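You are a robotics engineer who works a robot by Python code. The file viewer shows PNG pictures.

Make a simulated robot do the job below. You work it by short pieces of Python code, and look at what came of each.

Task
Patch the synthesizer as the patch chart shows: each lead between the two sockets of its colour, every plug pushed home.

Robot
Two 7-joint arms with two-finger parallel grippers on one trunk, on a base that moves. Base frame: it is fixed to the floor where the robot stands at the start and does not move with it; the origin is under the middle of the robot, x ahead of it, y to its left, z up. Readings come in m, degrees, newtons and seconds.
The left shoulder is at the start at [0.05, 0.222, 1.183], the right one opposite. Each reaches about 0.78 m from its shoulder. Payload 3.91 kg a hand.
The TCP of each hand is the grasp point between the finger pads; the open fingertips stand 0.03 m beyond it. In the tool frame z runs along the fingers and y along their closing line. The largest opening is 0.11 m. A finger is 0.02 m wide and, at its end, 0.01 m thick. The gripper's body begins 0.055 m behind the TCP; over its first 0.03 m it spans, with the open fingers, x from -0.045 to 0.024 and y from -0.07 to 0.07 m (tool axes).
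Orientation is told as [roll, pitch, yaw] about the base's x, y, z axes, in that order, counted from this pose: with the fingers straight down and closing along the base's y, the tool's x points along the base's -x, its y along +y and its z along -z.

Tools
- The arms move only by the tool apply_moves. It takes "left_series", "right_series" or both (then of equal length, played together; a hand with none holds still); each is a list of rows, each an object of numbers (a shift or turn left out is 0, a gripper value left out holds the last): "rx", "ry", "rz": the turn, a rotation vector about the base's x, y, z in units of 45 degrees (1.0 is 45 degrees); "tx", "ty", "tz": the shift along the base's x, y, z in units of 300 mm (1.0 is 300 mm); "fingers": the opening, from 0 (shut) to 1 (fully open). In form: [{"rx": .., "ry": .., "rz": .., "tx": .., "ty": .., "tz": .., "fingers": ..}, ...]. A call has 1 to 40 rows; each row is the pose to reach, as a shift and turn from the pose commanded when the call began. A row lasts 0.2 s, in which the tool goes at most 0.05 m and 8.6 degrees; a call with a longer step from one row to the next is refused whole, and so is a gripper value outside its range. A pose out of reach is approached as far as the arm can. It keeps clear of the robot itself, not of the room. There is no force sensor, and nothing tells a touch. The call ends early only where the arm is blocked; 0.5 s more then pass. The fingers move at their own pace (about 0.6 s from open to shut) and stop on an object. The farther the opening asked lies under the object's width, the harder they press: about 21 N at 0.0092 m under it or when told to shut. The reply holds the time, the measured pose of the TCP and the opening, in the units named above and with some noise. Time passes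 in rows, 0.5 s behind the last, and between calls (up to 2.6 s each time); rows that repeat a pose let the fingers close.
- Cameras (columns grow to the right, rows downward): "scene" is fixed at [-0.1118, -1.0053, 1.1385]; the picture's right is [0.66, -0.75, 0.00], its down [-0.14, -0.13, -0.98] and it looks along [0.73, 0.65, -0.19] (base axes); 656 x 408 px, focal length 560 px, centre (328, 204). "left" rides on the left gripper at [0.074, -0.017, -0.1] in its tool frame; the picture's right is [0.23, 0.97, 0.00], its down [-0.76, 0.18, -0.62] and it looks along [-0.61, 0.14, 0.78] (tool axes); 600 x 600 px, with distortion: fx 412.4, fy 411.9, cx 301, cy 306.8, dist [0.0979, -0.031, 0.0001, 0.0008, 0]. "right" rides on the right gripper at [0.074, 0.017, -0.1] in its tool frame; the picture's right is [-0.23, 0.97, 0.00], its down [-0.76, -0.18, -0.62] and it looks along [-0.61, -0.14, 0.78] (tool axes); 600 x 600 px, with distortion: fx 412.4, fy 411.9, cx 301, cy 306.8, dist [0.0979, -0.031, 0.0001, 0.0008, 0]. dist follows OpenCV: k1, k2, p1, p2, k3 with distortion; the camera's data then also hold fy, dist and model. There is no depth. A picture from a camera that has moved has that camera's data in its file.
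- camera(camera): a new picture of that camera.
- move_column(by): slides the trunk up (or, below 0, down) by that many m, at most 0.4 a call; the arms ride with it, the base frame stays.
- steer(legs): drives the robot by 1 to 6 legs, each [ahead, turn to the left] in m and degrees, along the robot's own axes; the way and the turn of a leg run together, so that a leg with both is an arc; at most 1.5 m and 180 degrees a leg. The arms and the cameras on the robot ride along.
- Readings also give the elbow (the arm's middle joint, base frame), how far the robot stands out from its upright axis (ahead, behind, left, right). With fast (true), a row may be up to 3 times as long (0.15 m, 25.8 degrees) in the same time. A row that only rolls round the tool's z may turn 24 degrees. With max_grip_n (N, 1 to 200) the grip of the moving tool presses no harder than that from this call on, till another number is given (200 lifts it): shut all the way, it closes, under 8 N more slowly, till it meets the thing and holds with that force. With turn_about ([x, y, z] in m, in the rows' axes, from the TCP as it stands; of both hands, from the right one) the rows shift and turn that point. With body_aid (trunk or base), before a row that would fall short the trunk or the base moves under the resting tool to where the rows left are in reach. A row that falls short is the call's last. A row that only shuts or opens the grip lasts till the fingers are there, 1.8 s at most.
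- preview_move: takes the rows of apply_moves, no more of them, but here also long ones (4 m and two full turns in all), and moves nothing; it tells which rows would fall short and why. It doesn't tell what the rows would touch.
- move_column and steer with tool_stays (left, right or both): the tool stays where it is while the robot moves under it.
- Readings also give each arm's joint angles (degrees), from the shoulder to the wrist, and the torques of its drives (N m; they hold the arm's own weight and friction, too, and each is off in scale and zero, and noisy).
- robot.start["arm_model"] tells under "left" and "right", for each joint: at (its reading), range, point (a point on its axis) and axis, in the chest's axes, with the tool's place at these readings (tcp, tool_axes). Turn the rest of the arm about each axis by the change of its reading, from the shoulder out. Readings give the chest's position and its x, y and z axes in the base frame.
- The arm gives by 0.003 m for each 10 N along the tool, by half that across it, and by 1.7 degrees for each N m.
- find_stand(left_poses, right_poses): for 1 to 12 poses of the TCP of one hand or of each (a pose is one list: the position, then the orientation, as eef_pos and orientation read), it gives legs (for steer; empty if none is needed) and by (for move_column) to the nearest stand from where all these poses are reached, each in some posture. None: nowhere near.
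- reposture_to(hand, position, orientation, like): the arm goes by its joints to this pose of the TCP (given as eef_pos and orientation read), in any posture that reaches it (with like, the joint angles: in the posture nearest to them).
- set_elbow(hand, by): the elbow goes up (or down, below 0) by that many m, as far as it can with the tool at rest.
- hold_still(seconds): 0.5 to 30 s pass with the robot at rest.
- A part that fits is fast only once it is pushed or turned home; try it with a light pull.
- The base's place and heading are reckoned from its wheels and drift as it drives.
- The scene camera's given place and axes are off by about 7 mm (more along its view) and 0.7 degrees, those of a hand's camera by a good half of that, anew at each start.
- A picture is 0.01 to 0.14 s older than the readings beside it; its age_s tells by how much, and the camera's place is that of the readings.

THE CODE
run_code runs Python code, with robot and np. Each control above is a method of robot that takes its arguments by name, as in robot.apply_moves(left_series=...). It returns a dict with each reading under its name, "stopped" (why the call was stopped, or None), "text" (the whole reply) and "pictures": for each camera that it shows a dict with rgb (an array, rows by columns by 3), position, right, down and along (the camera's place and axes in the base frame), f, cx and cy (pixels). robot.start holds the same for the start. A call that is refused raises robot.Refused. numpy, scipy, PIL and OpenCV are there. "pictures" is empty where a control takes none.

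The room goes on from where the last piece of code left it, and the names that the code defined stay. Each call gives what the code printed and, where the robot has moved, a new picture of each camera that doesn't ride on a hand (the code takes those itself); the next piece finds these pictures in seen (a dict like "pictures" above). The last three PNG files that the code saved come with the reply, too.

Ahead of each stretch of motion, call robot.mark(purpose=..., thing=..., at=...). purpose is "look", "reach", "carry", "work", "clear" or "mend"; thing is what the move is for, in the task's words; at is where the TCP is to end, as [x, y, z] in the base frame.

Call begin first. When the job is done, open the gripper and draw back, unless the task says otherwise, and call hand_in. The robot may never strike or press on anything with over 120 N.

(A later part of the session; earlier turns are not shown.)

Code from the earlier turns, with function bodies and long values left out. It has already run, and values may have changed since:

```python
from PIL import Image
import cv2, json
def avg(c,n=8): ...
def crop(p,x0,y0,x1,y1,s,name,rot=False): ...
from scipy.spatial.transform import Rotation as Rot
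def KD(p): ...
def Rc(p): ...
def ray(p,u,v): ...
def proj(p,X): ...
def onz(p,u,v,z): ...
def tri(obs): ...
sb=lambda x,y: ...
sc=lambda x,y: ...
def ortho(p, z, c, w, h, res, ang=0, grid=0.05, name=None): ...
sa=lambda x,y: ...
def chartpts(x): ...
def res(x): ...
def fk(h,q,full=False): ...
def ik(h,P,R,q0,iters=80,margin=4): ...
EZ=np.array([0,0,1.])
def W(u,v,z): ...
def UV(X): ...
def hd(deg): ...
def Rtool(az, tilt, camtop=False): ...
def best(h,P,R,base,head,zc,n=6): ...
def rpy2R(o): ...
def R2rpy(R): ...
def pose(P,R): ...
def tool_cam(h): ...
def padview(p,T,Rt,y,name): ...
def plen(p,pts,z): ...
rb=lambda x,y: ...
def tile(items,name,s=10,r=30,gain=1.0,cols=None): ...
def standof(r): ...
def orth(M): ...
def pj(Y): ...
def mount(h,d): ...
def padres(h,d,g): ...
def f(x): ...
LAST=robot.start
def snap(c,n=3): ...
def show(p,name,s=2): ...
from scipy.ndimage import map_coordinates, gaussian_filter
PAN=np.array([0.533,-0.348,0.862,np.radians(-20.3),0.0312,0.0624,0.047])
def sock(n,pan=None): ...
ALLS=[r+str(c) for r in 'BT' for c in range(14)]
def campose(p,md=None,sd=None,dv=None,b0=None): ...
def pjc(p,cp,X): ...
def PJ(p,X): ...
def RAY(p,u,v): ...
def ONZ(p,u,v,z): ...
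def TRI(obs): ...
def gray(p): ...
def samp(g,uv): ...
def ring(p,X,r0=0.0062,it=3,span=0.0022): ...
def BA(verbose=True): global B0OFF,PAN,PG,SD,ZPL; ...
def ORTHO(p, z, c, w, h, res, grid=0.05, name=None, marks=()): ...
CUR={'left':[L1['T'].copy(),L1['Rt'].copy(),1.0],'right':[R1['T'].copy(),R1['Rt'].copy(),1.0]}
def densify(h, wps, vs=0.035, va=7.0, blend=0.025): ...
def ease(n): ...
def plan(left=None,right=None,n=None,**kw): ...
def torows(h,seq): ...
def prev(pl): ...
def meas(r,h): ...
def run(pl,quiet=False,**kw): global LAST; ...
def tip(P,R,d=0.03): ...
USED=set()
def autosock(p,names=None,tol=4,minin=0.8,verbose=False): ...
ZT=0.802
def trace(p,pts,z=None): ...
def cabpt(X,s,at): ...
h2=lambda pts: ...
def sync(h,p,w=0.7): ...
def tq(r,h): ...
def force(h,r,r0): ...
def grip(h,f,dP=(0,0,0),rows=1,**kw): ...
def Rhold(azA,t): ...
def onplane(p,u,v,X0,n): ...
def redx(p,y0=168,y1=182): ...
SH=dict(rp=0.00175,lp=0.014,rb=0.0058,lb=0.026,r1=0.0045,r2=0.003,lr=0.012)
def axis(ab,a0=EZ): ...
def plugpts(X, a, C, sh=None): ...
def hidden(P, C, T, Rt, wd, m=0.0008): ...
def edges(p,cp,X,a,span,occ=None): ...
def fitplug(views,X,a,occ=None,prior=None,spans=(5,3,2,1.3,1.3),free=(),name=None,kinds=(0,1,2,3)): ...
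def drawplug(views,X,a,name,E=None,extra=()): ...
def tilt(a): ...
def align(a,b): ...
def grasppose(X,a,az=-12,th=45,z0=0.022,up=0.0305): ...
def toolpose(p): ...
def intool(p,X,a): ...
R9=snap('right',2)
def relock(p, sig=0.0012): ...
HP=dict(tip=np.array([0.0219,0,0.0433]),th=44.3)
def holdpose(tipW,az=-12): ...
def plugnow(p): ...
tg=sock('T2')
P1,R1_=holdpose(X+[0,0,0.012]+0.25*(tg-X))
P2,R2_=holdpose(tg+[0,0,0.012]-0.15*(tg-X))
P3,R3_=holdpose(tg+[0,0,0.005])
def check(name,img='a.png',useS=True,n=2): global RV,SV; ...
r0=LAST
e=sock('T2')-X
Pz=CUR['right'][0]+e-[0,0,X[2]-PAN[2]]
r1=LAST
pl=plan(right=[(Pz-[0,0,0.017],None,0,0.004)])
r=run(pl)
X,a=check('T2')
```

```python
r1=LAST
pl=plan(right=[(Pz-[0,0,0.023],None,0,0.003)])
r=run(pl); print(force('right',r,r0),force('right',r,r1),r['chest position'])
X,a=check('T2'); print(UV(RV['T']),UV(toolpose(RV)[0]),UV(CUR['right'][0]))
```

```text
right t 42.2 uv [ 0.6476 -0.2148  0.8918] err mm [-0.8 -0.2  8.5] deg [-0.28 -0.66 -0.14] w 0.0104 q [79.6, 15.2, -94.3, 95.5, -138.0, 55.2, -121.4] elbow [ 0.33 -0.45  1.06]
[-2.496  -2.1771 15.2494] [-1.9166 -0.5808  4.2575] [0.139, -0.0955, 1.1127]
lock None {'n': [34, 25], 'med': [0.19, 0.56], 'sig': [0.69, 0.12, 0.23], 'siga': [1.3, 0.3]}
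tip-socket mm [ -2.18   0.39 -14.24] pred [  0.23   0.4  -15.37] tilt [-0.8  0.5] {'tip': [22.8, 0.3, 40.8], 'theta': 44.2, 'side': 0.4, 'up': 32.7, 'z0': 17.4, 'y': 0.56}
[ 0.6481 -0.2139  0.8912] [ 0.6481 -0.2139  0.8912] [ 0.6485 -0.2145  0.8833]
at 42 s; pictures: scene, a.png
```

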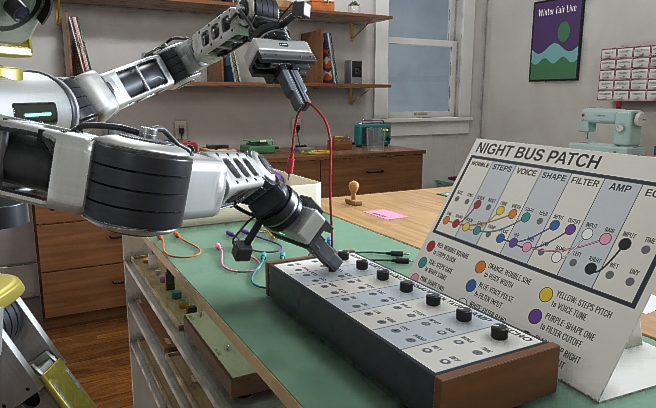

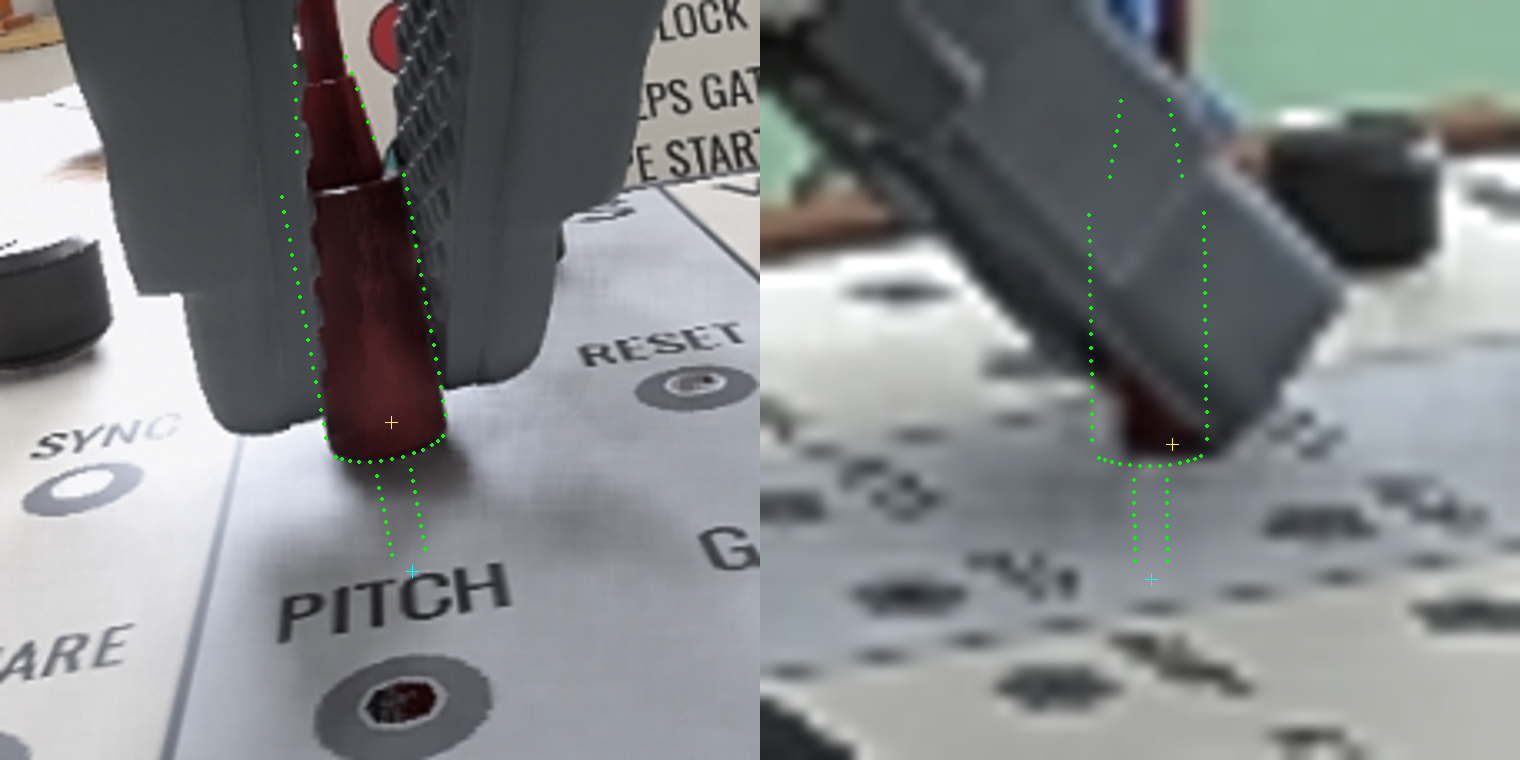

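```python
def autosock(p,names=None,tol=5,minin=0.7,verbose=False):
    obs={}
    for n in (names or ALLS):
        if n in USED: continue
        cp=campose(p); X=sock(n); Y=(X-cp[0])@cp[1]
        if Y[2]<0.03 or np.hypot(Y[0],Y[1])>1.1*Y[2]: continue
        q=PJ(p,X)[0]
        if not(10<q[0]<590 and 8<q[1]<440): continue
        best=None
        for dx,dy in ((0,0),(0,2.5),(0,-2.5),(0,5),(0,-5),(3,0),(-3,0)):
            o=ring(p,ONZ(p,q[0]+dx,q[1]+dy,X[2]),r0=0.0058,it=4,span=0.0018)
            if o is not None and abs(o[1]-0.00577)<0.0003 and (best is None or o[2]>best[2]): best=o
            if best is not None and best[2]>0.93: break
        if best is None: continue
        o=best
        if verbose: print(n,o[0]-q,round(o[1]*1000,2),round(o[2],2))
        if o[2]>=minin and np.linalg.norm(o[0]-q)<tol+0.003*412/Y[2]: obs[n]=o[0]
    p['obs']=obs; return obs
def seat(name,p=None,img=None):
    # height of the barrel's face over the panel, the plug taken as standing in its socket
    p=p or RV; cp=campose(p); s=sock(name); hs=[]
    h=0.0
    for sp in (9,4,2):
        X=s+EZ*(h-SH['lp']); e,n,ok,K,amp=edges(p,cp,X,EZ,sp); P,_,_=plugpts(X,EZ,cp[0]); o=ok&(K==3)
        d0=((pjc(p,cp,P)-e)*n).sum(1); d1=((pjc(p,cp,P+EZ*0.001)-e)*n).sum(1); dh=(-d0/(d1-d0))[o]*0.001
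        if o.sum()<3: return None
        h+=np.median(dh)
    if img: drawplug([p,SV],s+EZ*(h-SH['lp']),EZ,img)
    return round(h*1000,2),int(o.sum()),round(float(np.std(dh)*1000),2)
USED.add('T2')
autosock(RV,verbose=True); print(relock(RV)); print('seat',seat('T2'), UV(toolpose(RV)[0]))
r1=LAST
pl=plan(right=[(Pz-[0,0,0.012],None,0,0.005)])
r=run(pl); print(force('right',r,r0))
RV=snap('right',2);SV=snap('scene',3); autosock(RV); print(relock(RV)); print('seat',seat('T2',img='a.png'), UV(toolpose(RV)[0]))
```

```text
B0 [ 0.5104 -6.1819] 5.64 0.81
B1 [ 0.9404 -6.1908] 5.72 1.0
B2 [ 1.2526 -6.0553] 5.71 1.0
B3 [ 2.1042 -6.0684] 5.72 1.0
T0 [ 0.6251 -4.3342] 5.66 1.0
T1 [ 0.7269 -4.252 ] 5.67 1.0
T3 [ 1.2203 -4.1424] 5.7 1.0
T4 [ 1.2462 -4.0646] 5.74 1.0
T5 [ 0.4659 -4.0208] 5.86 0.69
(8, [-0.4, -0.4, 1.4, 0.5, -0.4, -0.1], 0.21)
seat (np.float64(0.02), 13, 0.09) [ 0.6479 -0.2145  0.8926]
right t 43.0 uv [ 0.6476 -0.2132  0.8913] err mm [-0.9  1.3 -3. ] deg [-0.1   0.23 -0.14] w 0.0104 q [80.1, 15.0, -94.2, 95.3, -136.6, 55.7, -122.0] elbow [ 0.33 -0.45  1.06]
[-0.9578 -1.9785 -2.0618]
(8, [0.5, -0.6, 0.7, -0.2, -0.4, 0.6], 0.2)
seat (np.float64(0.05), 13, 0.15) [ 0.6484 -0.2145  0.8929]
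at 43 s; pictures: scene, a.png
```

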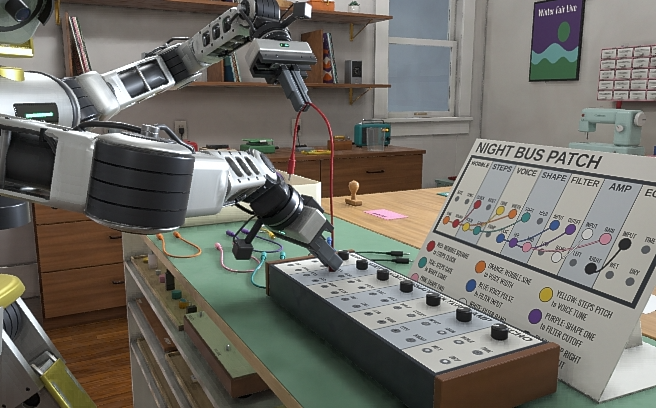

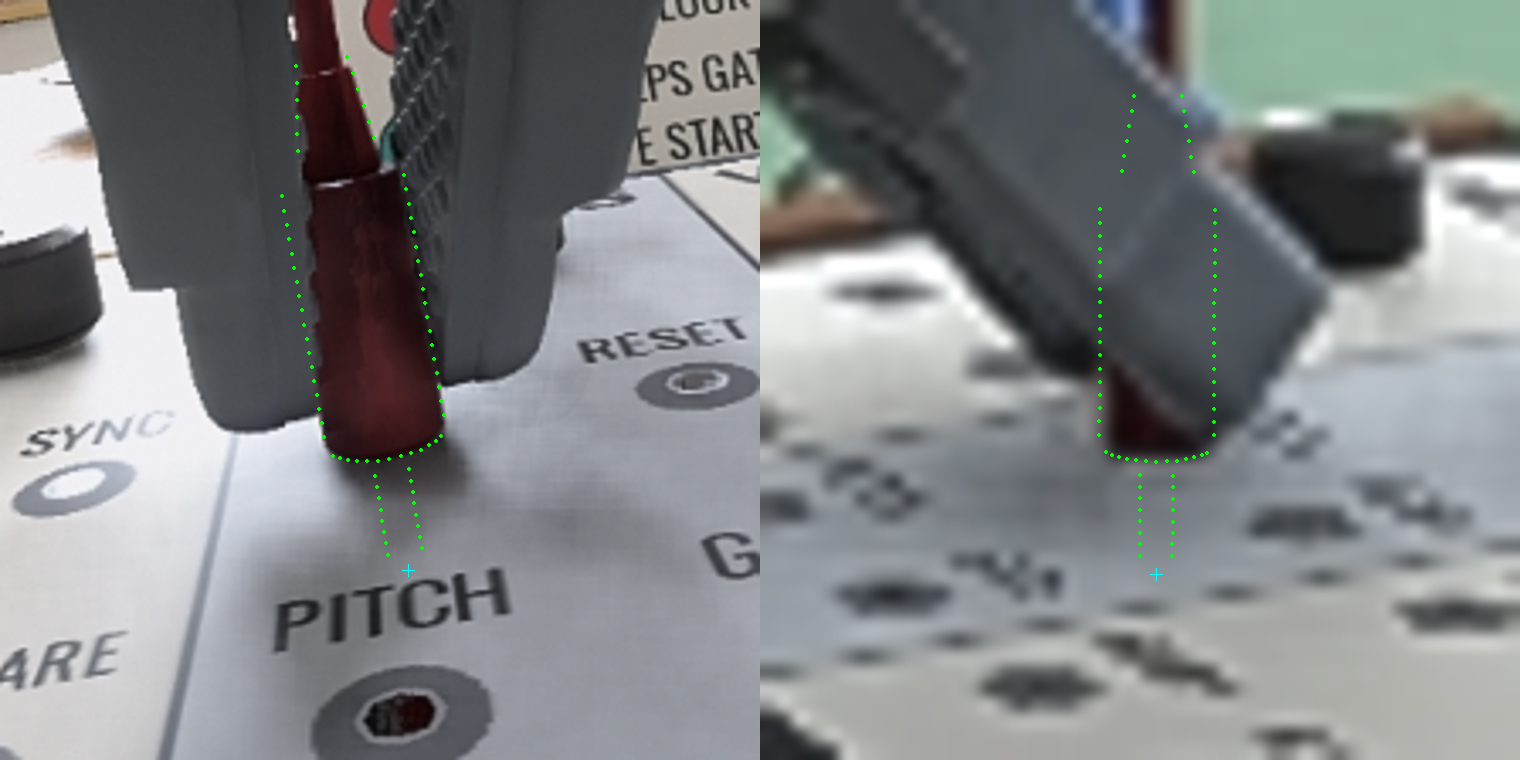

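```python
ims=[]
for i in range(6):
    p=snap('scene',1); ims.append(cv2.resize(p['rgb'][90:200,265:345],None,fx=3.7,fy=3.7,interpolation=cv2.INTER_CUBIC))
Image.fromarray(np.hstack(ims)).save('a.png')
LV=snap('left',1); show(LV,'b.png',1.5)
```

```text
at 43 s; pictures: a.png, b.png
```

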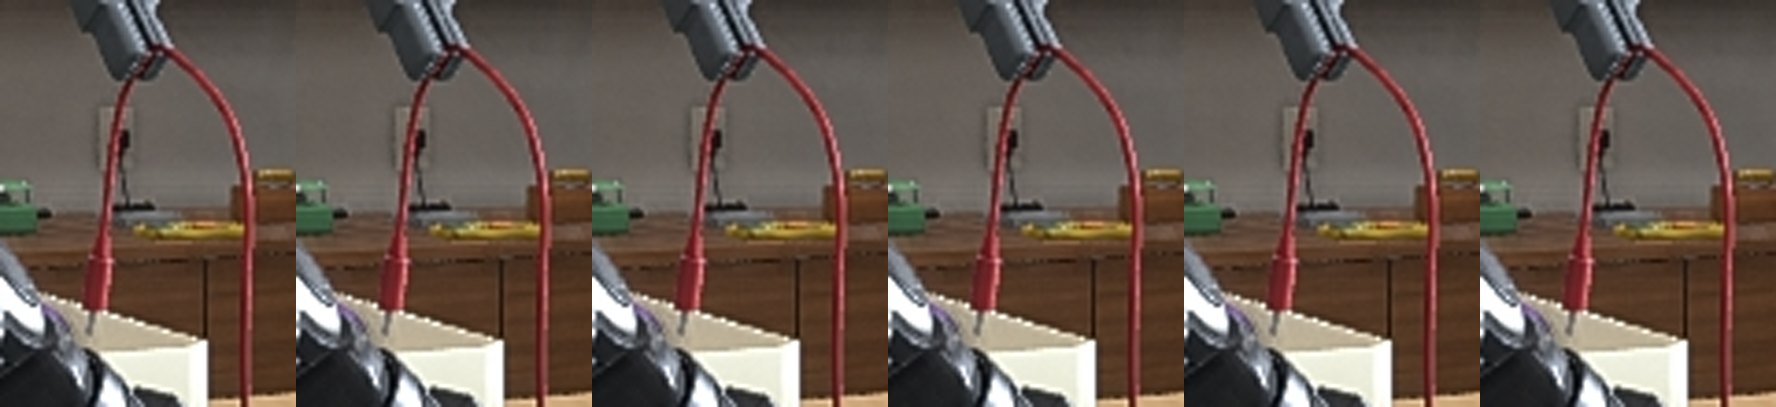

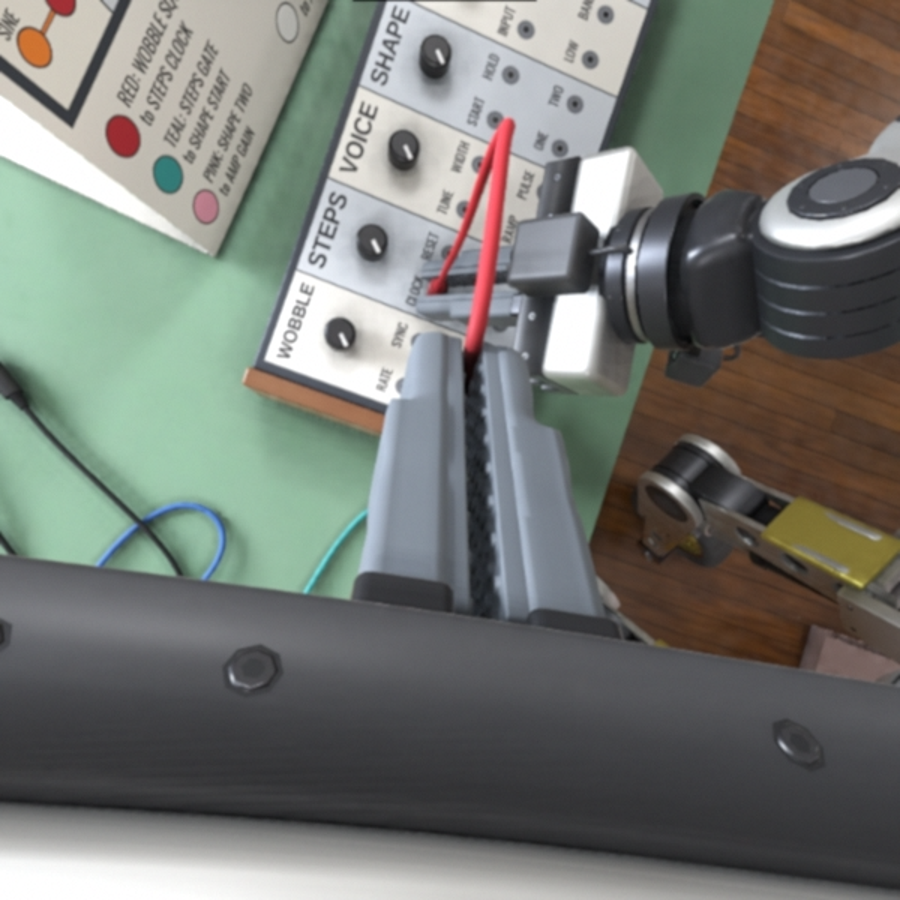

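```python
def combine(**parts):
    # parts: hand=(sequence, first row)
    n=max(len(s)+o for s,o in parts.values()); out={}
    for h,(s,o) in parts.items(): out[h]=[tuple(CUR[h])]*o+list(s)+[s[-1]]*(n-o-len(s))
    return out
def planfrom(h,start,wps,**kw):
    keep=CUR[h]; CUR[h]=list(start)
    try: return plan(**{h:wps},**kw)[h]
    finally: CUR[h]=keep
def smooth(h,seq,w=3,times=1,start=None):
    st=start or CUR[h]
    for _ in range(times):
        ext=[tuple(st)]*(w-1)+list(seq)+[seq[-1]]*(w-1)
        seq=[(np.mean([e[0] for e in ext[i:i+w]],0),orth(np.mean([e[1] for e in ext[i:i+w]],0)),ext[i+w-1][2]) for i in range(len(ext)-w+1)]
    return seq
autosock(LV); print(relock(LV)); TL,RLm=toolpose(LV); sync('left',LV,1.0)
At=onplane(p,289.3,180.2,TL+0.028*RLm[:,2],RLm[:,1]); offA=At-(TL+0.03*RLm[:,2]); print(UV(At),UV(offA))
def release(h='right',f=0.2):
    P,R,_=CUR[h]; P=P-[0,0,0.002]; return [(P,R,f),(P,R,f)]
tgt=sock('B1')+[0,0,0.028]
Rh2=Rhold(78,46)
seqL=smooth('left',plan(left=[(tip(tgt-offA*[0.7,0.7,1],Rh2),Rh2,0,0.03)])['left'],3)
rel=release(); Rr=Rtool(-12,45)
back=planfrom('right',rel[-1],[(rel[-1][0]-0.035*rel[-1][1][:,2],None,0.25,0.02),(tip(tgt+W(-0.05,0,0.04),Rr),Rr,0.36,0.03)])
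pl=combine(right=(rel+back,0),left=(seqL,4)); print(len(pl['left']))
robot.mark(purpose='carry',thing='red lead, other plug',at=[float(x) for x in pl['left'][-1][0]])
r=run(pl)
RV=snap('right',2);SV=snap('scene',2); show(RV,'a.png',1.6); crop(SV,220,120,420,300,5,'b.png')
```

```text
(7, [-0.4, 1.9, -0.1, 0.1, 0.4, 0.4], 0.15)
[ 0.6533 -0.0762  0.9919] [-0.0058  0.0443 -0.1278]
13
right t 46.0 uv [ 0.5465 -0.1841  0.9488] err mm [ 0.2  0.1 -0.9] deg [ 0.04  0.2  -0.1 ] w 0.0395 q [84.7, 21.0, -91.4, 122.3, -137.9, 72.5, -108.2] elbow [ 0.31 -0.47  1.09]
left t 46.0 uv [ 0.6179 -0.191   1.0387] err mm [-0.5 -0.1  1.6] deg [0.24 0.16 0.18] w 0.0032 q [112.7, 50.6, -105.9, 115.5, -86.1, 40.7, 13.9] elbow [0.58 0.23 1.19]
at 47 s; pictures: scene, a.png, b.png
```

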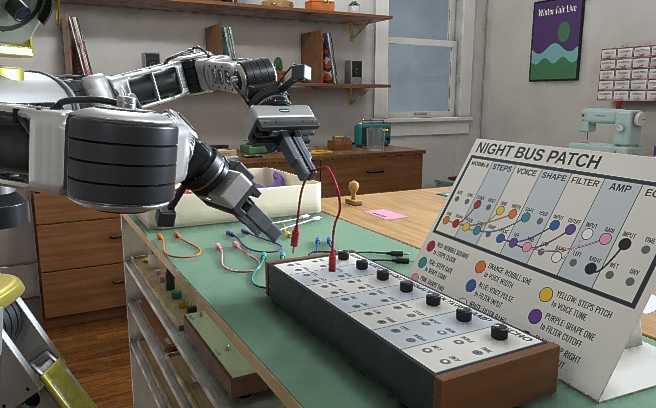

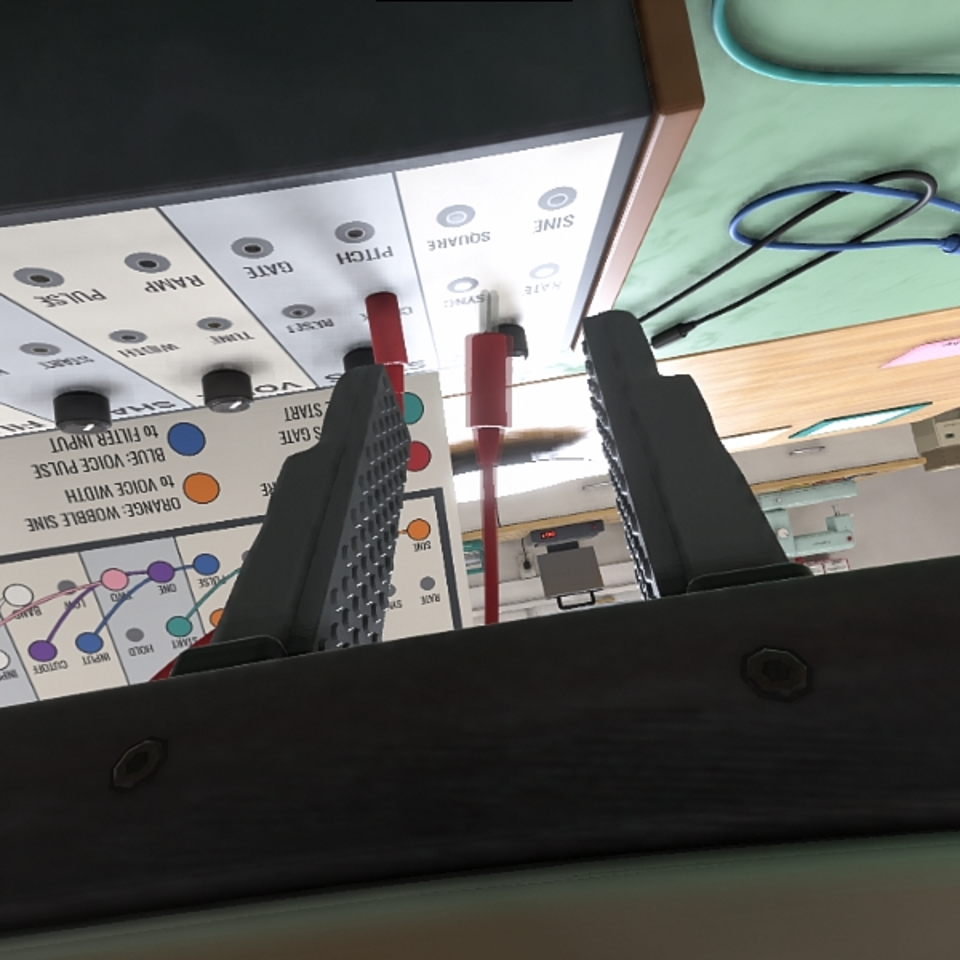

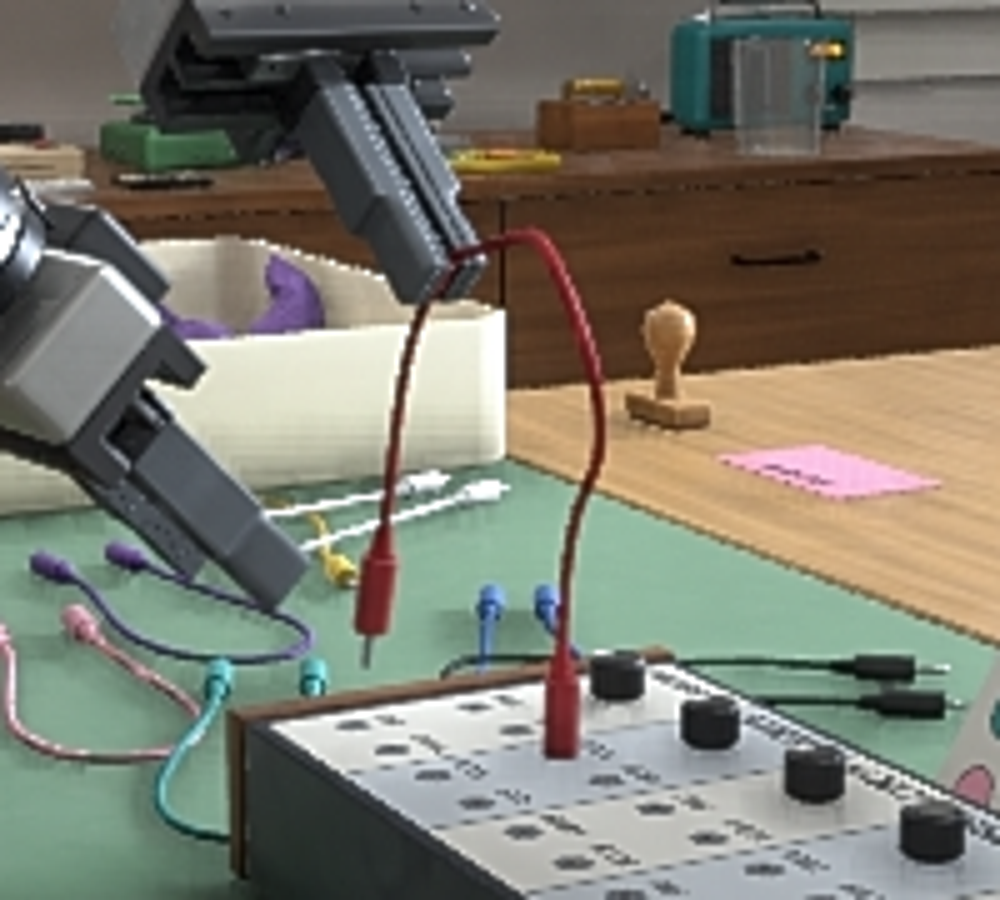

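```python
def tensor(p,sg):
    k='S%g'%sg
    if k not in p:
        I=p['rgb'].astype(float); gx=gaussian_filter(I,(sg,sg,0),order=(0,1,0)); gy=gaussian_filter(I,(sg,sg,0),order=(1,0,0))
        p[k]=np.stack([(gx*gx).sum(2),(gx*gy).sum(2),(gy*gy).sum(2)],2)
    return p[k]
def outline(p,X,a):
    cp=campose(p); P,Q,K=plugpts(X,a,cp[0]); u=pjc(p,cp,P); t=pjc(p,cp,Q)-u; t/=np.linalg.norm(t,axis=1)[:,None]
    return u,np.c_[t[:,1],-t[:,0]],K
def escore(p,u,n,K,sg,cap):
    S=tensor(p,sg); H,Wd=S.shape[:2]; x=np.clip(np.round(u[...,0]).astype(int),0,Wd-1); y=np.clip(np.round(u[...,1]).astype(int),0,H-1); s=S[y,x]
    gn=s[...,0]*n[:,0]**2+2*s[...,1]*n[:,0]*n[:,1]+s[...,2]*n[:,1]**2; gt=s[...,0]+s[...,2]-gn
    v=np.clip((np.sqrt(np.maximum(gn,0))-np.sqrt(np.maximum(gt,0)))/cap,0,1); w=np.array([0.8,1,1.2,1.5])[K]
    return (v*w).sum(-1)/w.sum()
def findplug(pr,ps,X0,rad=55,drad=0.03):
    c,R=campose(pr); d=X0+0.027*EZ-c; D=np.linalg.norm(d); d/=D; best=(-1,)
    off=np.stack(np.meshgrid(np.arange(-rad,rad+1,2),np.arange(-rad,rad+1,2)),-1).reshape(-1,1,2)
    for dd in np.linspace(-drad,drad,5):
        for tv in np.radians(np.arange(-16,17,4)):
            a=axis([0,np.tan(tv)]); C=c+d*(D+dd); u,n,K=outline(pr,C-0.027*a,a); sc_=escore(pr,u[None]+off,n,K,1.5,14); j=sc_.argmax()
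            if sc_[j]>best[0]: best=(sc_[j],pjc(pr,(c,R),C)[0]+off[j,0],tv,D+dd)
    o,d=RAY(pr,*best[1]); b2=(-1,)
    for dd in np.arange(-0.03,0.0301,0.001):
        for tu in np.radians(np.arange(-12,13,4)):
            a=axis([np.tan(tu),np.tan(best[2])]); X=o+d*(best[3]+dd)-0.027*a
            s=(escore(ps,*outline(ps,X,a),0.8,25) if ps else 0)+escore(pr,*outline(pr,X,a),1.5,14)
            if s>b2[0]: b2=(s,X,a)
    return b2[1],b2[2],(round(float(best[0]),2),round(float(b2[0]),2))
def small(name,w=1000):
    im=Image.open(name); im.resize((w,int(im.height*w/im.width)),Image.LANCZOS).save(name)
def locate(X0,useS=True,**kw):
    global RV,SV
    R_a=snap('right',1); [robot.camera(camera='scene') for i in range(1)]; RV=snap('right',1);SV=snap('scene',1); autosock(RV); rl=relock(RV)
    X,a,sc_=findplug(RV,SV if useS else None,X0,**kw)
    X,a,info=fitplug([RV,SV] if useS else [RV],X,a,spans=(3,2,1.3,1.3)); drawplug([RV,SV],X,a,'a.png'); small('a.png')
    mv=[]
    for i in range(5):
        q=R_a if i==0 else snap('right',1); q['dv']=RV['dv']; X2,a2,_=fitplug([q],X,a,spans=(6,3,2,1.3)); mv.append((PJ(RV,X2+0.02*a2)[0]-PJ(RV,X+0.02*a)[0]).round(1).tolist())
    print('lock',rl,sc_,info); print('tip',UV(X),'over panel',round((X[2]-PAN[2])*1000,1),'tilt',tilt(a),'moves px',mv)
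    return X,a
X,a=locate(tgt)
```

```text
lock (12, [1.0, -0.6, -0.3, 0.8, 0.5, 0.6], 0.2) (0.81, 1.55) {'n': [76, 77], 'med': [0.19, 0.29], 'sig': [0.38, 0.07, 0.09], 'siga': [0.8, 0.2]}
tip [ 0.6106 -0.1759  0.8875] over panel 27.0 tilt [ 3.9 -9.8] moves px [[-0.1, -0.7], [-0.1, -0.7], [-0.1, -0.7], [-0.1, -0.7], [-0.1, -0.7]]
at 47 s; pictures: a.png
```

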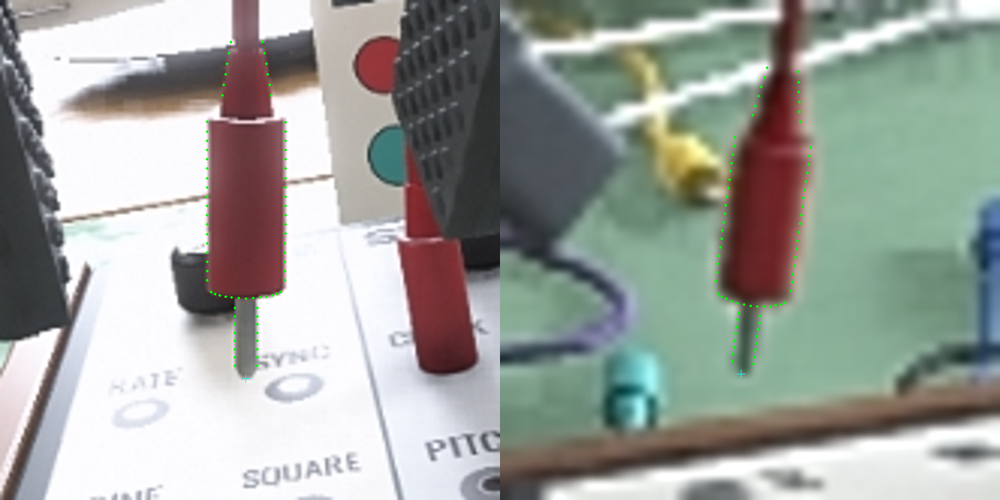

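```python
def around(X,a,thing,az=-12,f=0.27,mid=0.03):
    global RV,SV
    sync('right',RV,1.0); Pg,Rg=grasppose(X,a,az,z0=0.0215,up=0.031)
    pl=plan(right=[(Pg-mid*Rg[:,2],Rg,f),(Pg,Rg,f,0.016)])
    robot.mark(purpose='reach',thing=thing,at=[float(x) for x in Pg]); run(pl)
    R_prev,S_prev=RV,SV
    RV=snap('right',1);SV=snap('scene',1); autosock(RV); rl=relock(RV); T,R=toolpose(RV)
    X1,a1,info=fitplug([RV,SV],X,a,occ=(T,R,LAST['right_width']+0.002),spans=(8,4,2,1.3,1.3)); print('lock',rl,info,'moved',(UV(X1-X)*1000).round(1),intool(RV,X1,a1))
    X2,a2,info=fitplug([RV,R_prev,S_prev],X1,a1,spans=(2,1.3,1.3)); print('joint',info,intool(RV,X2,a2))
    drawplug([RV,SV],X1,a1,'a.png'); small('a.png')
    return X1,a1,X2,a2
X1,a1,X2,a2=around(X,a,'red lead, other plug')
```

```text
right t 48.2 uv [ 0.5963 -0.1845  0.9341] err mm [-2.4  1.4  0.6] deg [-0.29 -0.21 -0.2 ] w 0.0293 q [81.3, 19.7, -88.8, 108.5, -130.7, 59.8, -114.8] elbow [ 0.31 -0.47  1.07]
lock (8, [-0.7, 0.3, -0.8, 0.1, 0.0, -0.3], 0.16) {'n': [75, 37], 'med': [0.09, 0.22], 'sig': [0.35, 0.04, 0.12], 'siga': [1.1, 0.1]} moved [0.4 0.4 0.1] {'tip': [22.6, -1.0, 44.9], 'theta': 44.6, 'side': -0.3, 'up': 32.2, 'z0': 22.0, 'y': -1.15}
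joint {'n': [74, 76, 77], 'med': [0.16, 0.6, 0.24], 'sig': [0.34, 0.05, 0.08], 'siga': [0.7, 0.1]} {'tip': [22.8, -1.0, 44.8], 'theta': 44.9, 'side': -0.4, 'up': 32.2, 'z0': 21.9, 'y': -1.22}
at 48 s; pictures: scene, a.png
```

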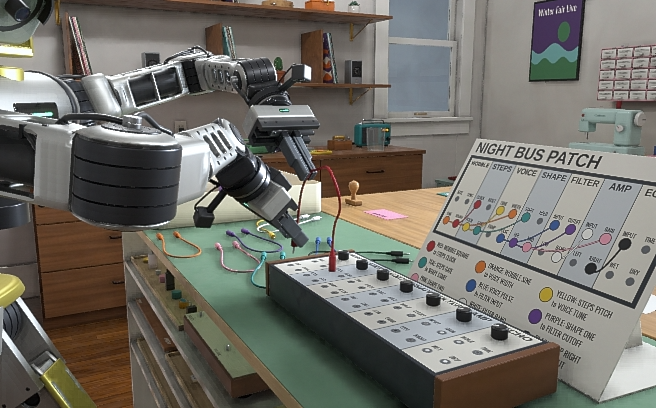

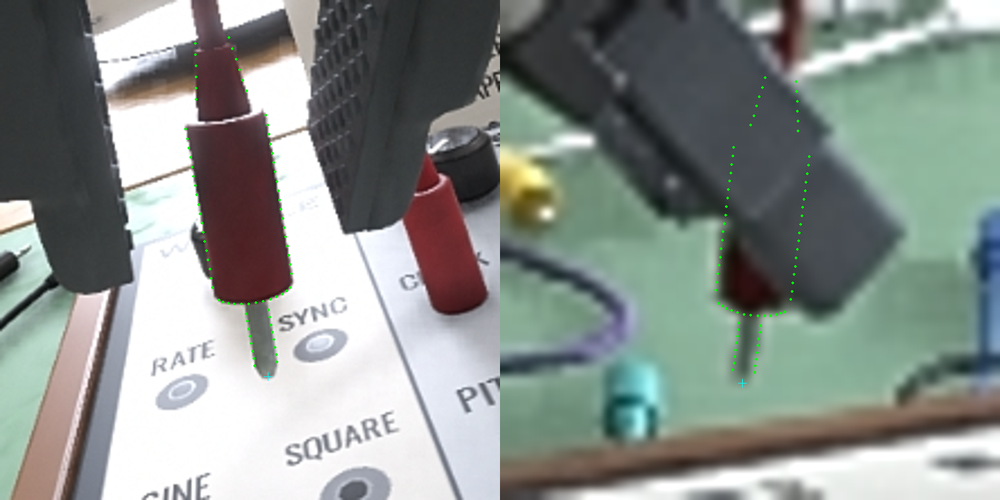

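```python
def take_and_hover(X,a,name,thing,az=-12,left=None,via=None,hover=0.005):
    sync('right',RV,1.0); T,R=toolpose(RV); it=intool(RV,X,a); dy=it['y']/1000
    HP['tip']=np.array(it['tip'])/1000*[1,0,1]; HP['th']=it['theta']
    P0=T+dy*R[:,1]; close=[(P0,R,0.0)]*3
    tg=sock(name); P3,R3=holdpose(tg+[0,0,hover],az)
    wps=[(*holdpose(v,az),0,0.025) for v in (via or [])]+[(P3,R3,0,0.012)]
    seq=planfrom('right',close[-1],wps)
    parts=dict(right=(close+seq,0))
    if left is not None:
        sl=plan(left=left,n=max(len(seq),len(plan(left=left)['left'])))['left']; parts['left']=(sl,3)
    robot.mark(purpose='carry',thing=thing,at=[float(x) for x in P3]); run(combine(**parts))
    out=check(name,n=1); small('a.png'); return out
tg=sock('B1'); d=tg+[0,0,0.005]-X2
X,a=take_and_hover(X2,a2,'B1','red lead, other plug',left=[(CUR['left'][0]+d+W(0.005,0.012,-0.012),None,0,0.012)],via=[tg+[0,0,0.014]])
```

```text
right t 50.3 uv [ 0.6012 -0.1837  0.9114] err mm [-0.8 -0.2 -1.9] deg [0.16 0.07 0.04] w 0.0109 q [81.0, 16.0, -93.9, 107.9, -140.6, 64.2, -113.1] elbow [ 0.33 -0.45  1.07]
left t 50.3 uv [ 0.6321 -0.1848  1.0044] err mm [ 2.3 -0.2  1.3] deg [0.24 0.16 0.18] w 0.0032 q [108.3, 51.7, -107.7, 114.6, -89.5, 37.2, 11.9] elbow [0.59 0.24 1.17]
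lock (8, [0.9, 0.8, -0.5, -0.2, 0.4, -0.1], 0.42) {'n': [54, 37], 'med': [0.14, 0.11], 'sig': [0.27, 0.05, 0.15], 'siga': [1.2, 0.2]}
tip-socket mm [-0.51  0.7   3.38] pred [-0.4   0.11  3.53] tilt [ 1.5 -0.8] {'tip': [22.9, 0.6, 44.9], 'theta': 46.2, 'side': -0.8, 'up': 31.8, 'z0': 22.9, 'y': 0.14}
at 50 s; pictures: scene, a.png
```

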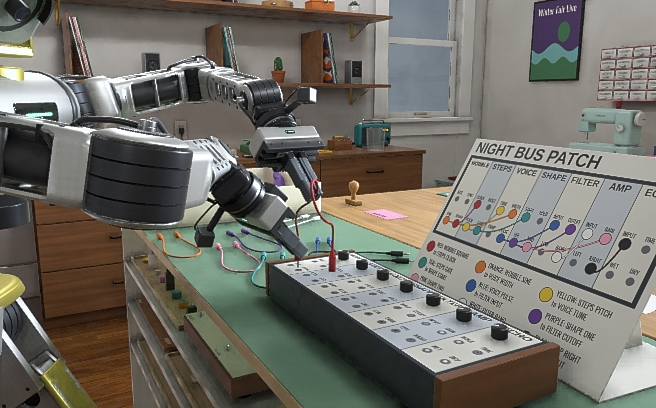

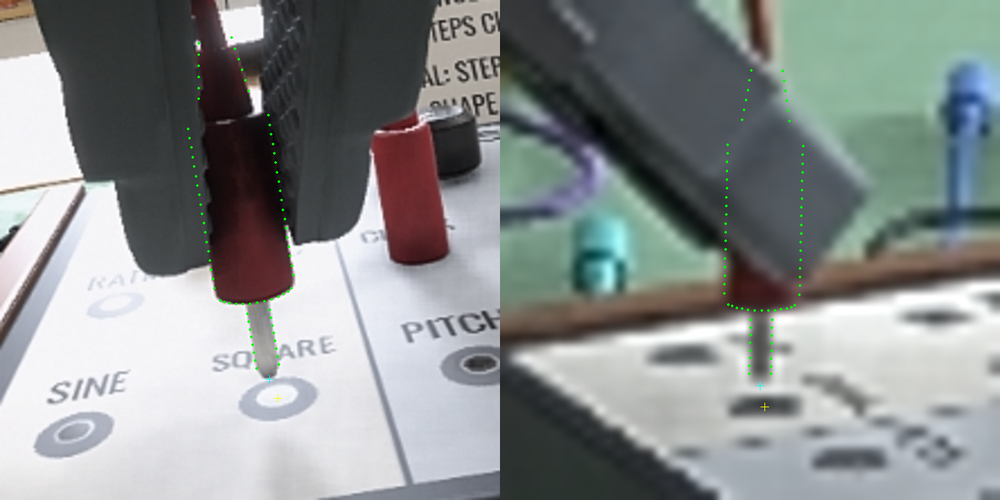

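```python
def look_seat(name,img=None):
    global RV,SV
    RV=snap('right',1);SV=snap('scene',1); autosock(RV); rl=relock(RV); return seat(name,img=img),rl[0] if rl else 0
def press(X,a,name,thing,leftdz=0.0,deep=0.024,wt=0.7,leftmove=None):
    global Pz
    r0=LAST; s=sock(name); P,R,_=CUR['right']; T,_R=toolpose(RV)
    Q=Rot.from_rotvec(wt*Rot.from_matrix(align(a,EZ)).as_rotvec()).as_matrix(); R2=Q@R
    arm=T-X; Pz=P+(Q@arm-arm)+(s-X); h=X[2]-s[2]
    zs=[min(h,0.0025)]+([0.0015] if np.linalg.norm((s-X)[:2])>0.0012 else [])+[-0.001,-0.005,-0.010,-0.015,-0.020,-deep]
    if h>0.0065: zs=[h-0.003]+zs
    seq=[(Pz+[0,0,z],R2,0.0) for z in zs]; parts=dict(right=(seq,0))
    if leftdz or leftmove is not None: parts['left']=(plan(left=[(CUR['left'][0]-[0,0,leftdz]+(0 if leftmove is None else leftmove),None,0)],n=len(seq)-2)['left'],0)
    robot.mark(purpose='work',thing=thing,at=[float(x) for x in Pz-[0,0,0.014]])
    r=run(combine(**parts),quiet=True); USED.add(name); st,n=look_seat(name,'a.png'); print('pressed: force',force('right',r,r0).round(1),'seat',st,n,'stopped',r['stopped'])
    if st is not None and abs(st[0])<0.6:
        r=run(plan(right=[(Pz-[0,0,0.0115],None,0,0.005)]),quiet=True); st,n=look_seat(name,'a.png'); print('pulled: force',force('right',r,r0).round(1),'seat',st,n)
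    small('a.png',800); return st
st=press(X,a,'B1','red lead, other plug',leftdz=0.018)
```

```text
pressed: force [-1.7  0.1 16. ] seat (np.float64(-0.01), 13, 0.04) 7 stopped None
pulled: force [ 0.3  2.  -4. ] seat (np.float64(0.03), 13, 0.05) 7
at 53 s; pictures: scene, a.png
```

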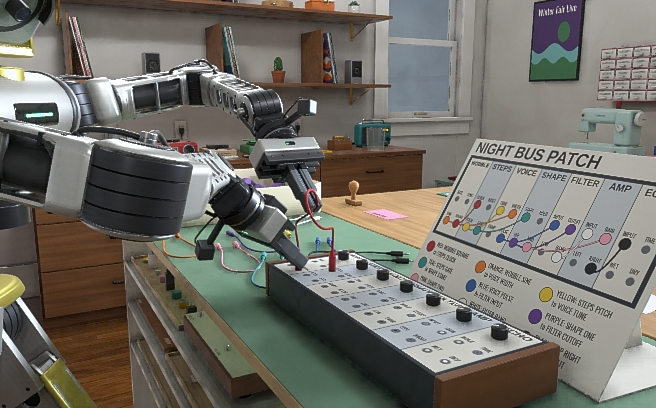

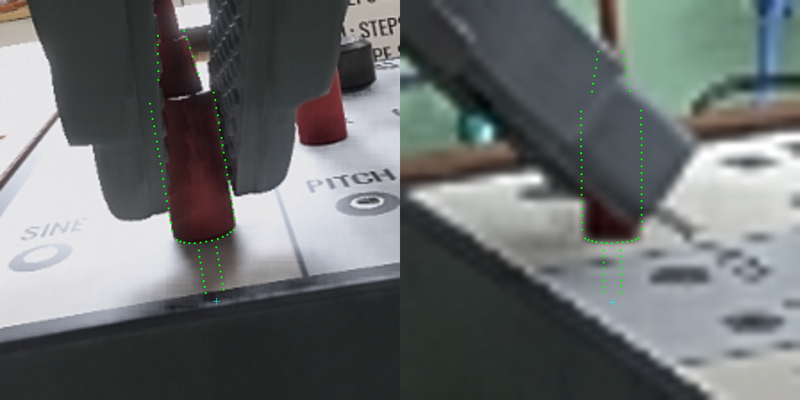

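```python
rel=release(); Rr=Rtool(-12,45)
back=planfrom('right',rel[-1],[(rel[-1][0]-0.04*rel[-1][1][:,2],None,0.25,0.02),(tip(W(0.555,-0.30,0.96),Rr),Rr,0.36,0.035)])
Rl=Rhold(135,40)
sl=plan(left=[(tip(W(0.66,-0.14,0.955),Rl),Rl,0)])['left']
pl=combine(right=(rel+back,0),left=(sl+[(sl[-1][0],sl[-1][1],0.25)]*2,5)); print(len(pl['left']),prev(pl))
robot.mark(purpose='clear',thing='red lead',at=[float(x) for x in pl['left'][-1][0]])
r=run(pl)
RV=snap('right',1);SV=snap('scene',1);LV=snap('left',1)
def trio(name='a.png',box=(220,110,440,330)):
    A=[cv2.resize(RV['rgb'][:440][::-1,::-1],(600,440)),cv2.resize(SV['rgb'][box[1]:box[3],box[0]:box[2]],(int(440*(box[2]-box[0])/(box[3]-box[1])),440),interpolation=cv2.INTER_CUBIC),LV['rgb'][:440][::-1,::-1]]
    Image.fromarray(np.hstack(A)).save(name)
trio()
```

```text
17 every row is in reach
right t 56.8 uv [ 0.5347 -0.3044  0.9815] err mm [ 0.7 -1.4  0.3] deg [ 0.35 -0.07  0.25] w 0.0385 q [89.7, 44.6, -89.4, 125.2, -124.5, 59.6, -126.4] elbow [ 0.21 -0.54  1.11]
left t 56.8 uv [ 0.6426 -0.1331  0.978 ] err mm [ 0.  -1.2  0. ] deg [-0.18  0.04  0.37] w 0.0273 q [109.1, 43.3, -108.8, 125.4, -123.0, 75.8, 92.5] elbow [0.6  0.2  1.18]
at 57 s; pictures: scene, a.png
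```

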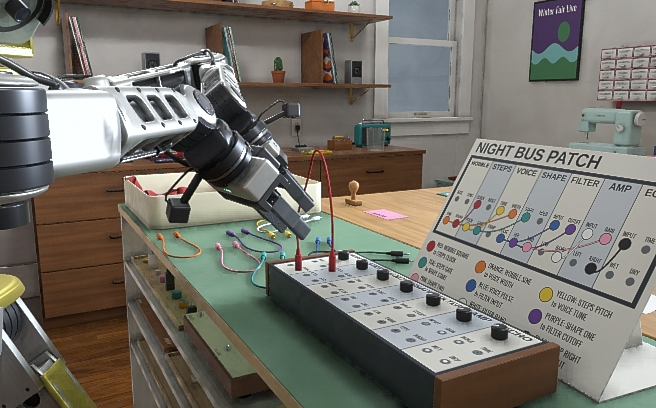

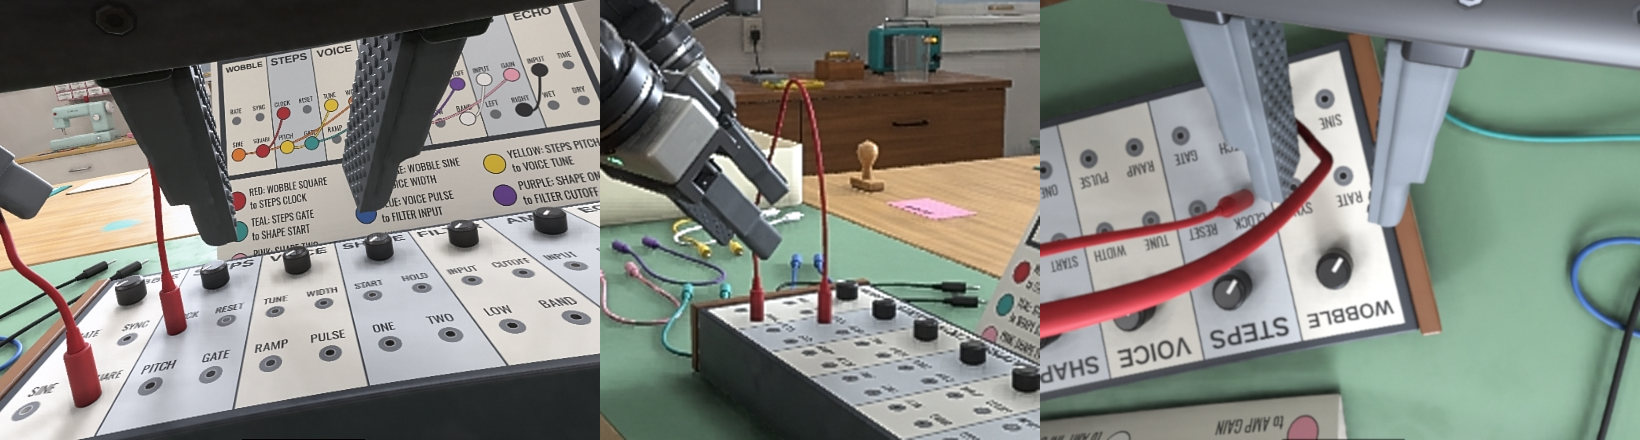

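```python
P,R,_=CUR['left']; Rm=Rhold(185,20); Ry=Rtool(250,0)
pl=plan(left=[(P-0.04*R[:,2],R,0.3,0.025),(tip(W(0.62,-0.03,1.0),Rhold(150,35)),Rhold(150,35),0.3),(tip(W(0.71,0.2,0.98),Rm),Rm,0.3),(tip(W(0.80,0.36,0.885),Ry),Ry,0.3)])
t=prev(pl); print(len(pl['left']),t)
if t.startswith('every'):
    robot.mark(purpose='reach',thing='yellow lead',at=[float(x) for x in pl['left'][-1][0]])
    r=run(pl); LV=snap('left',1); SV=snap('scene',1); RV=snap('right',1); trio(); ORTHO(LV,ZT+0.002,(0.83,0.33),0.3,0.24,0.0003,name='b.png')
```

```text
23 every row is in reach
left t 62.0 uv [0.8004 0.3487 0.9169] err mm [  0.4 -11.3   1.9] deg [-1.13  0.97 -1.81] w 0.0308 q [102.2, 79.8, -108.5, 55.3, -83.0, 86.4, 91.5] elbow [0.52 0.35 1.13]
at 62 s; pictures: scene, a.png, b.png
```

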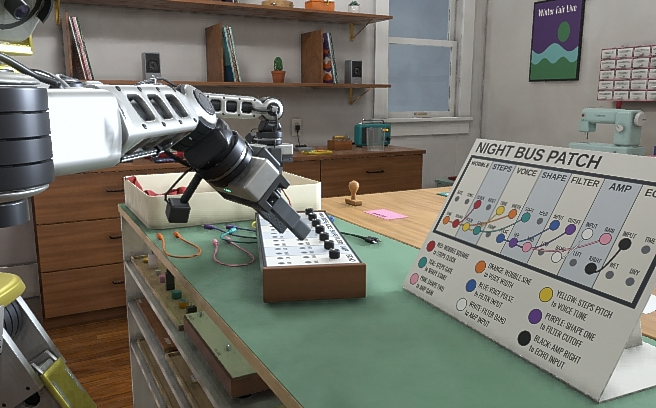

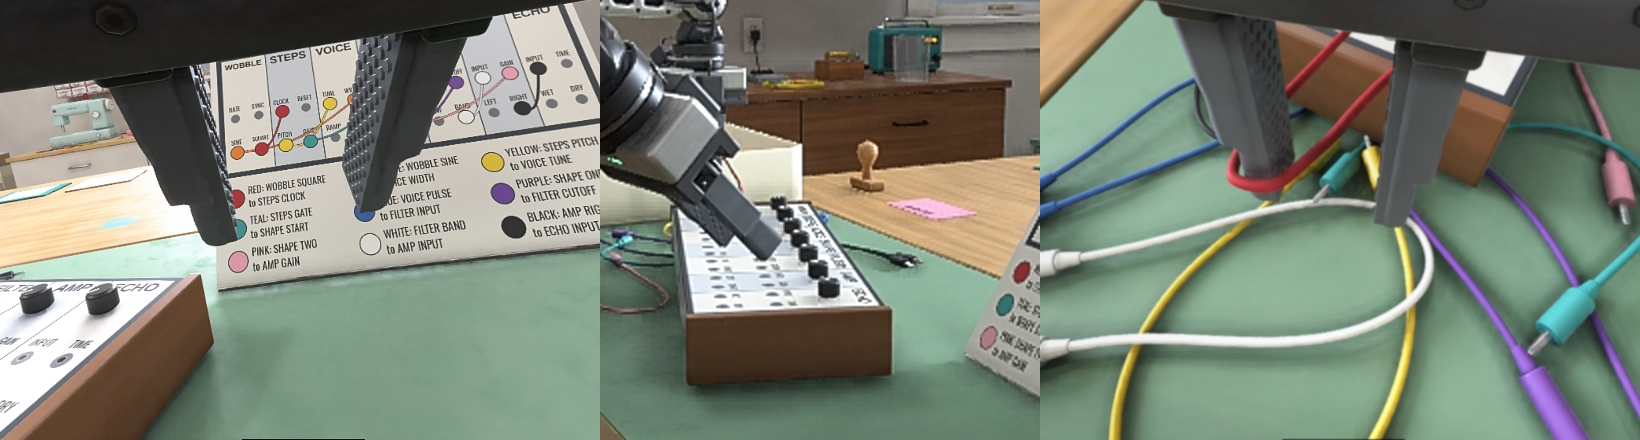

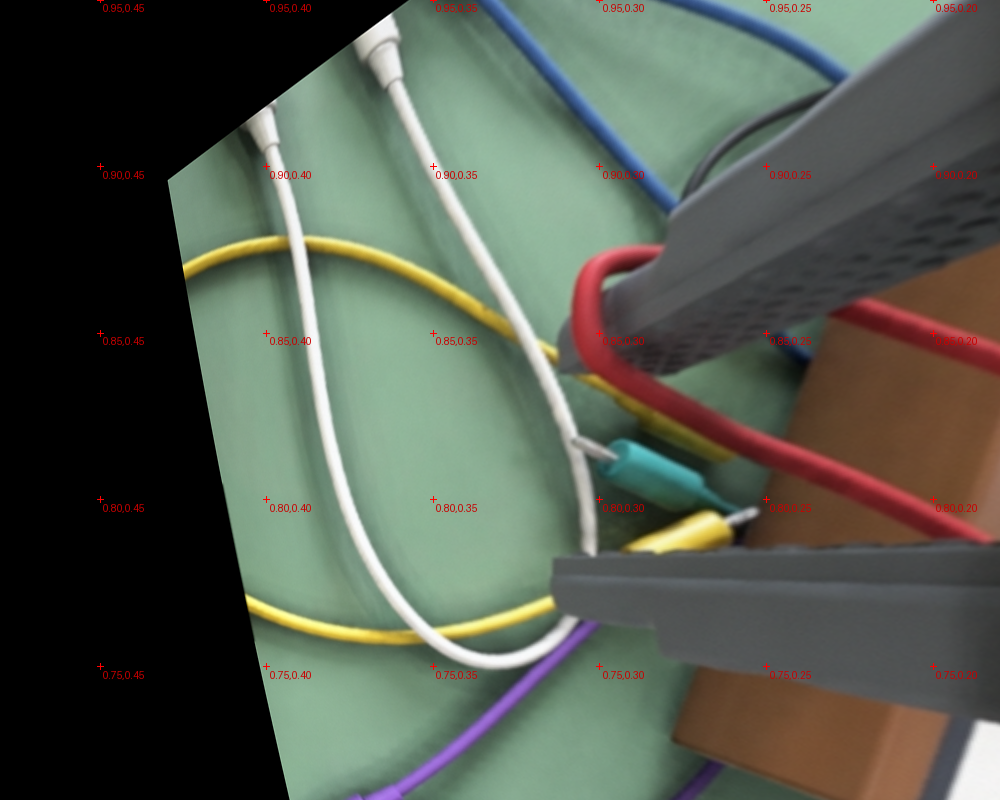

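```python
PAN0=PAN.copy(); print(LAST['left_joint torques'])
SV=snap('scene',4); crop(SV,190,150,410,320,6,'a.png'); show(LV,'b.png',1.6); show(RV,'c.png',1.2)
```

```text
[6.04, 3.61, 2.75, -6.88, -4.14, -1.23, 0.71]
at 63 s; pictures: a.png, b.png, c.png
```

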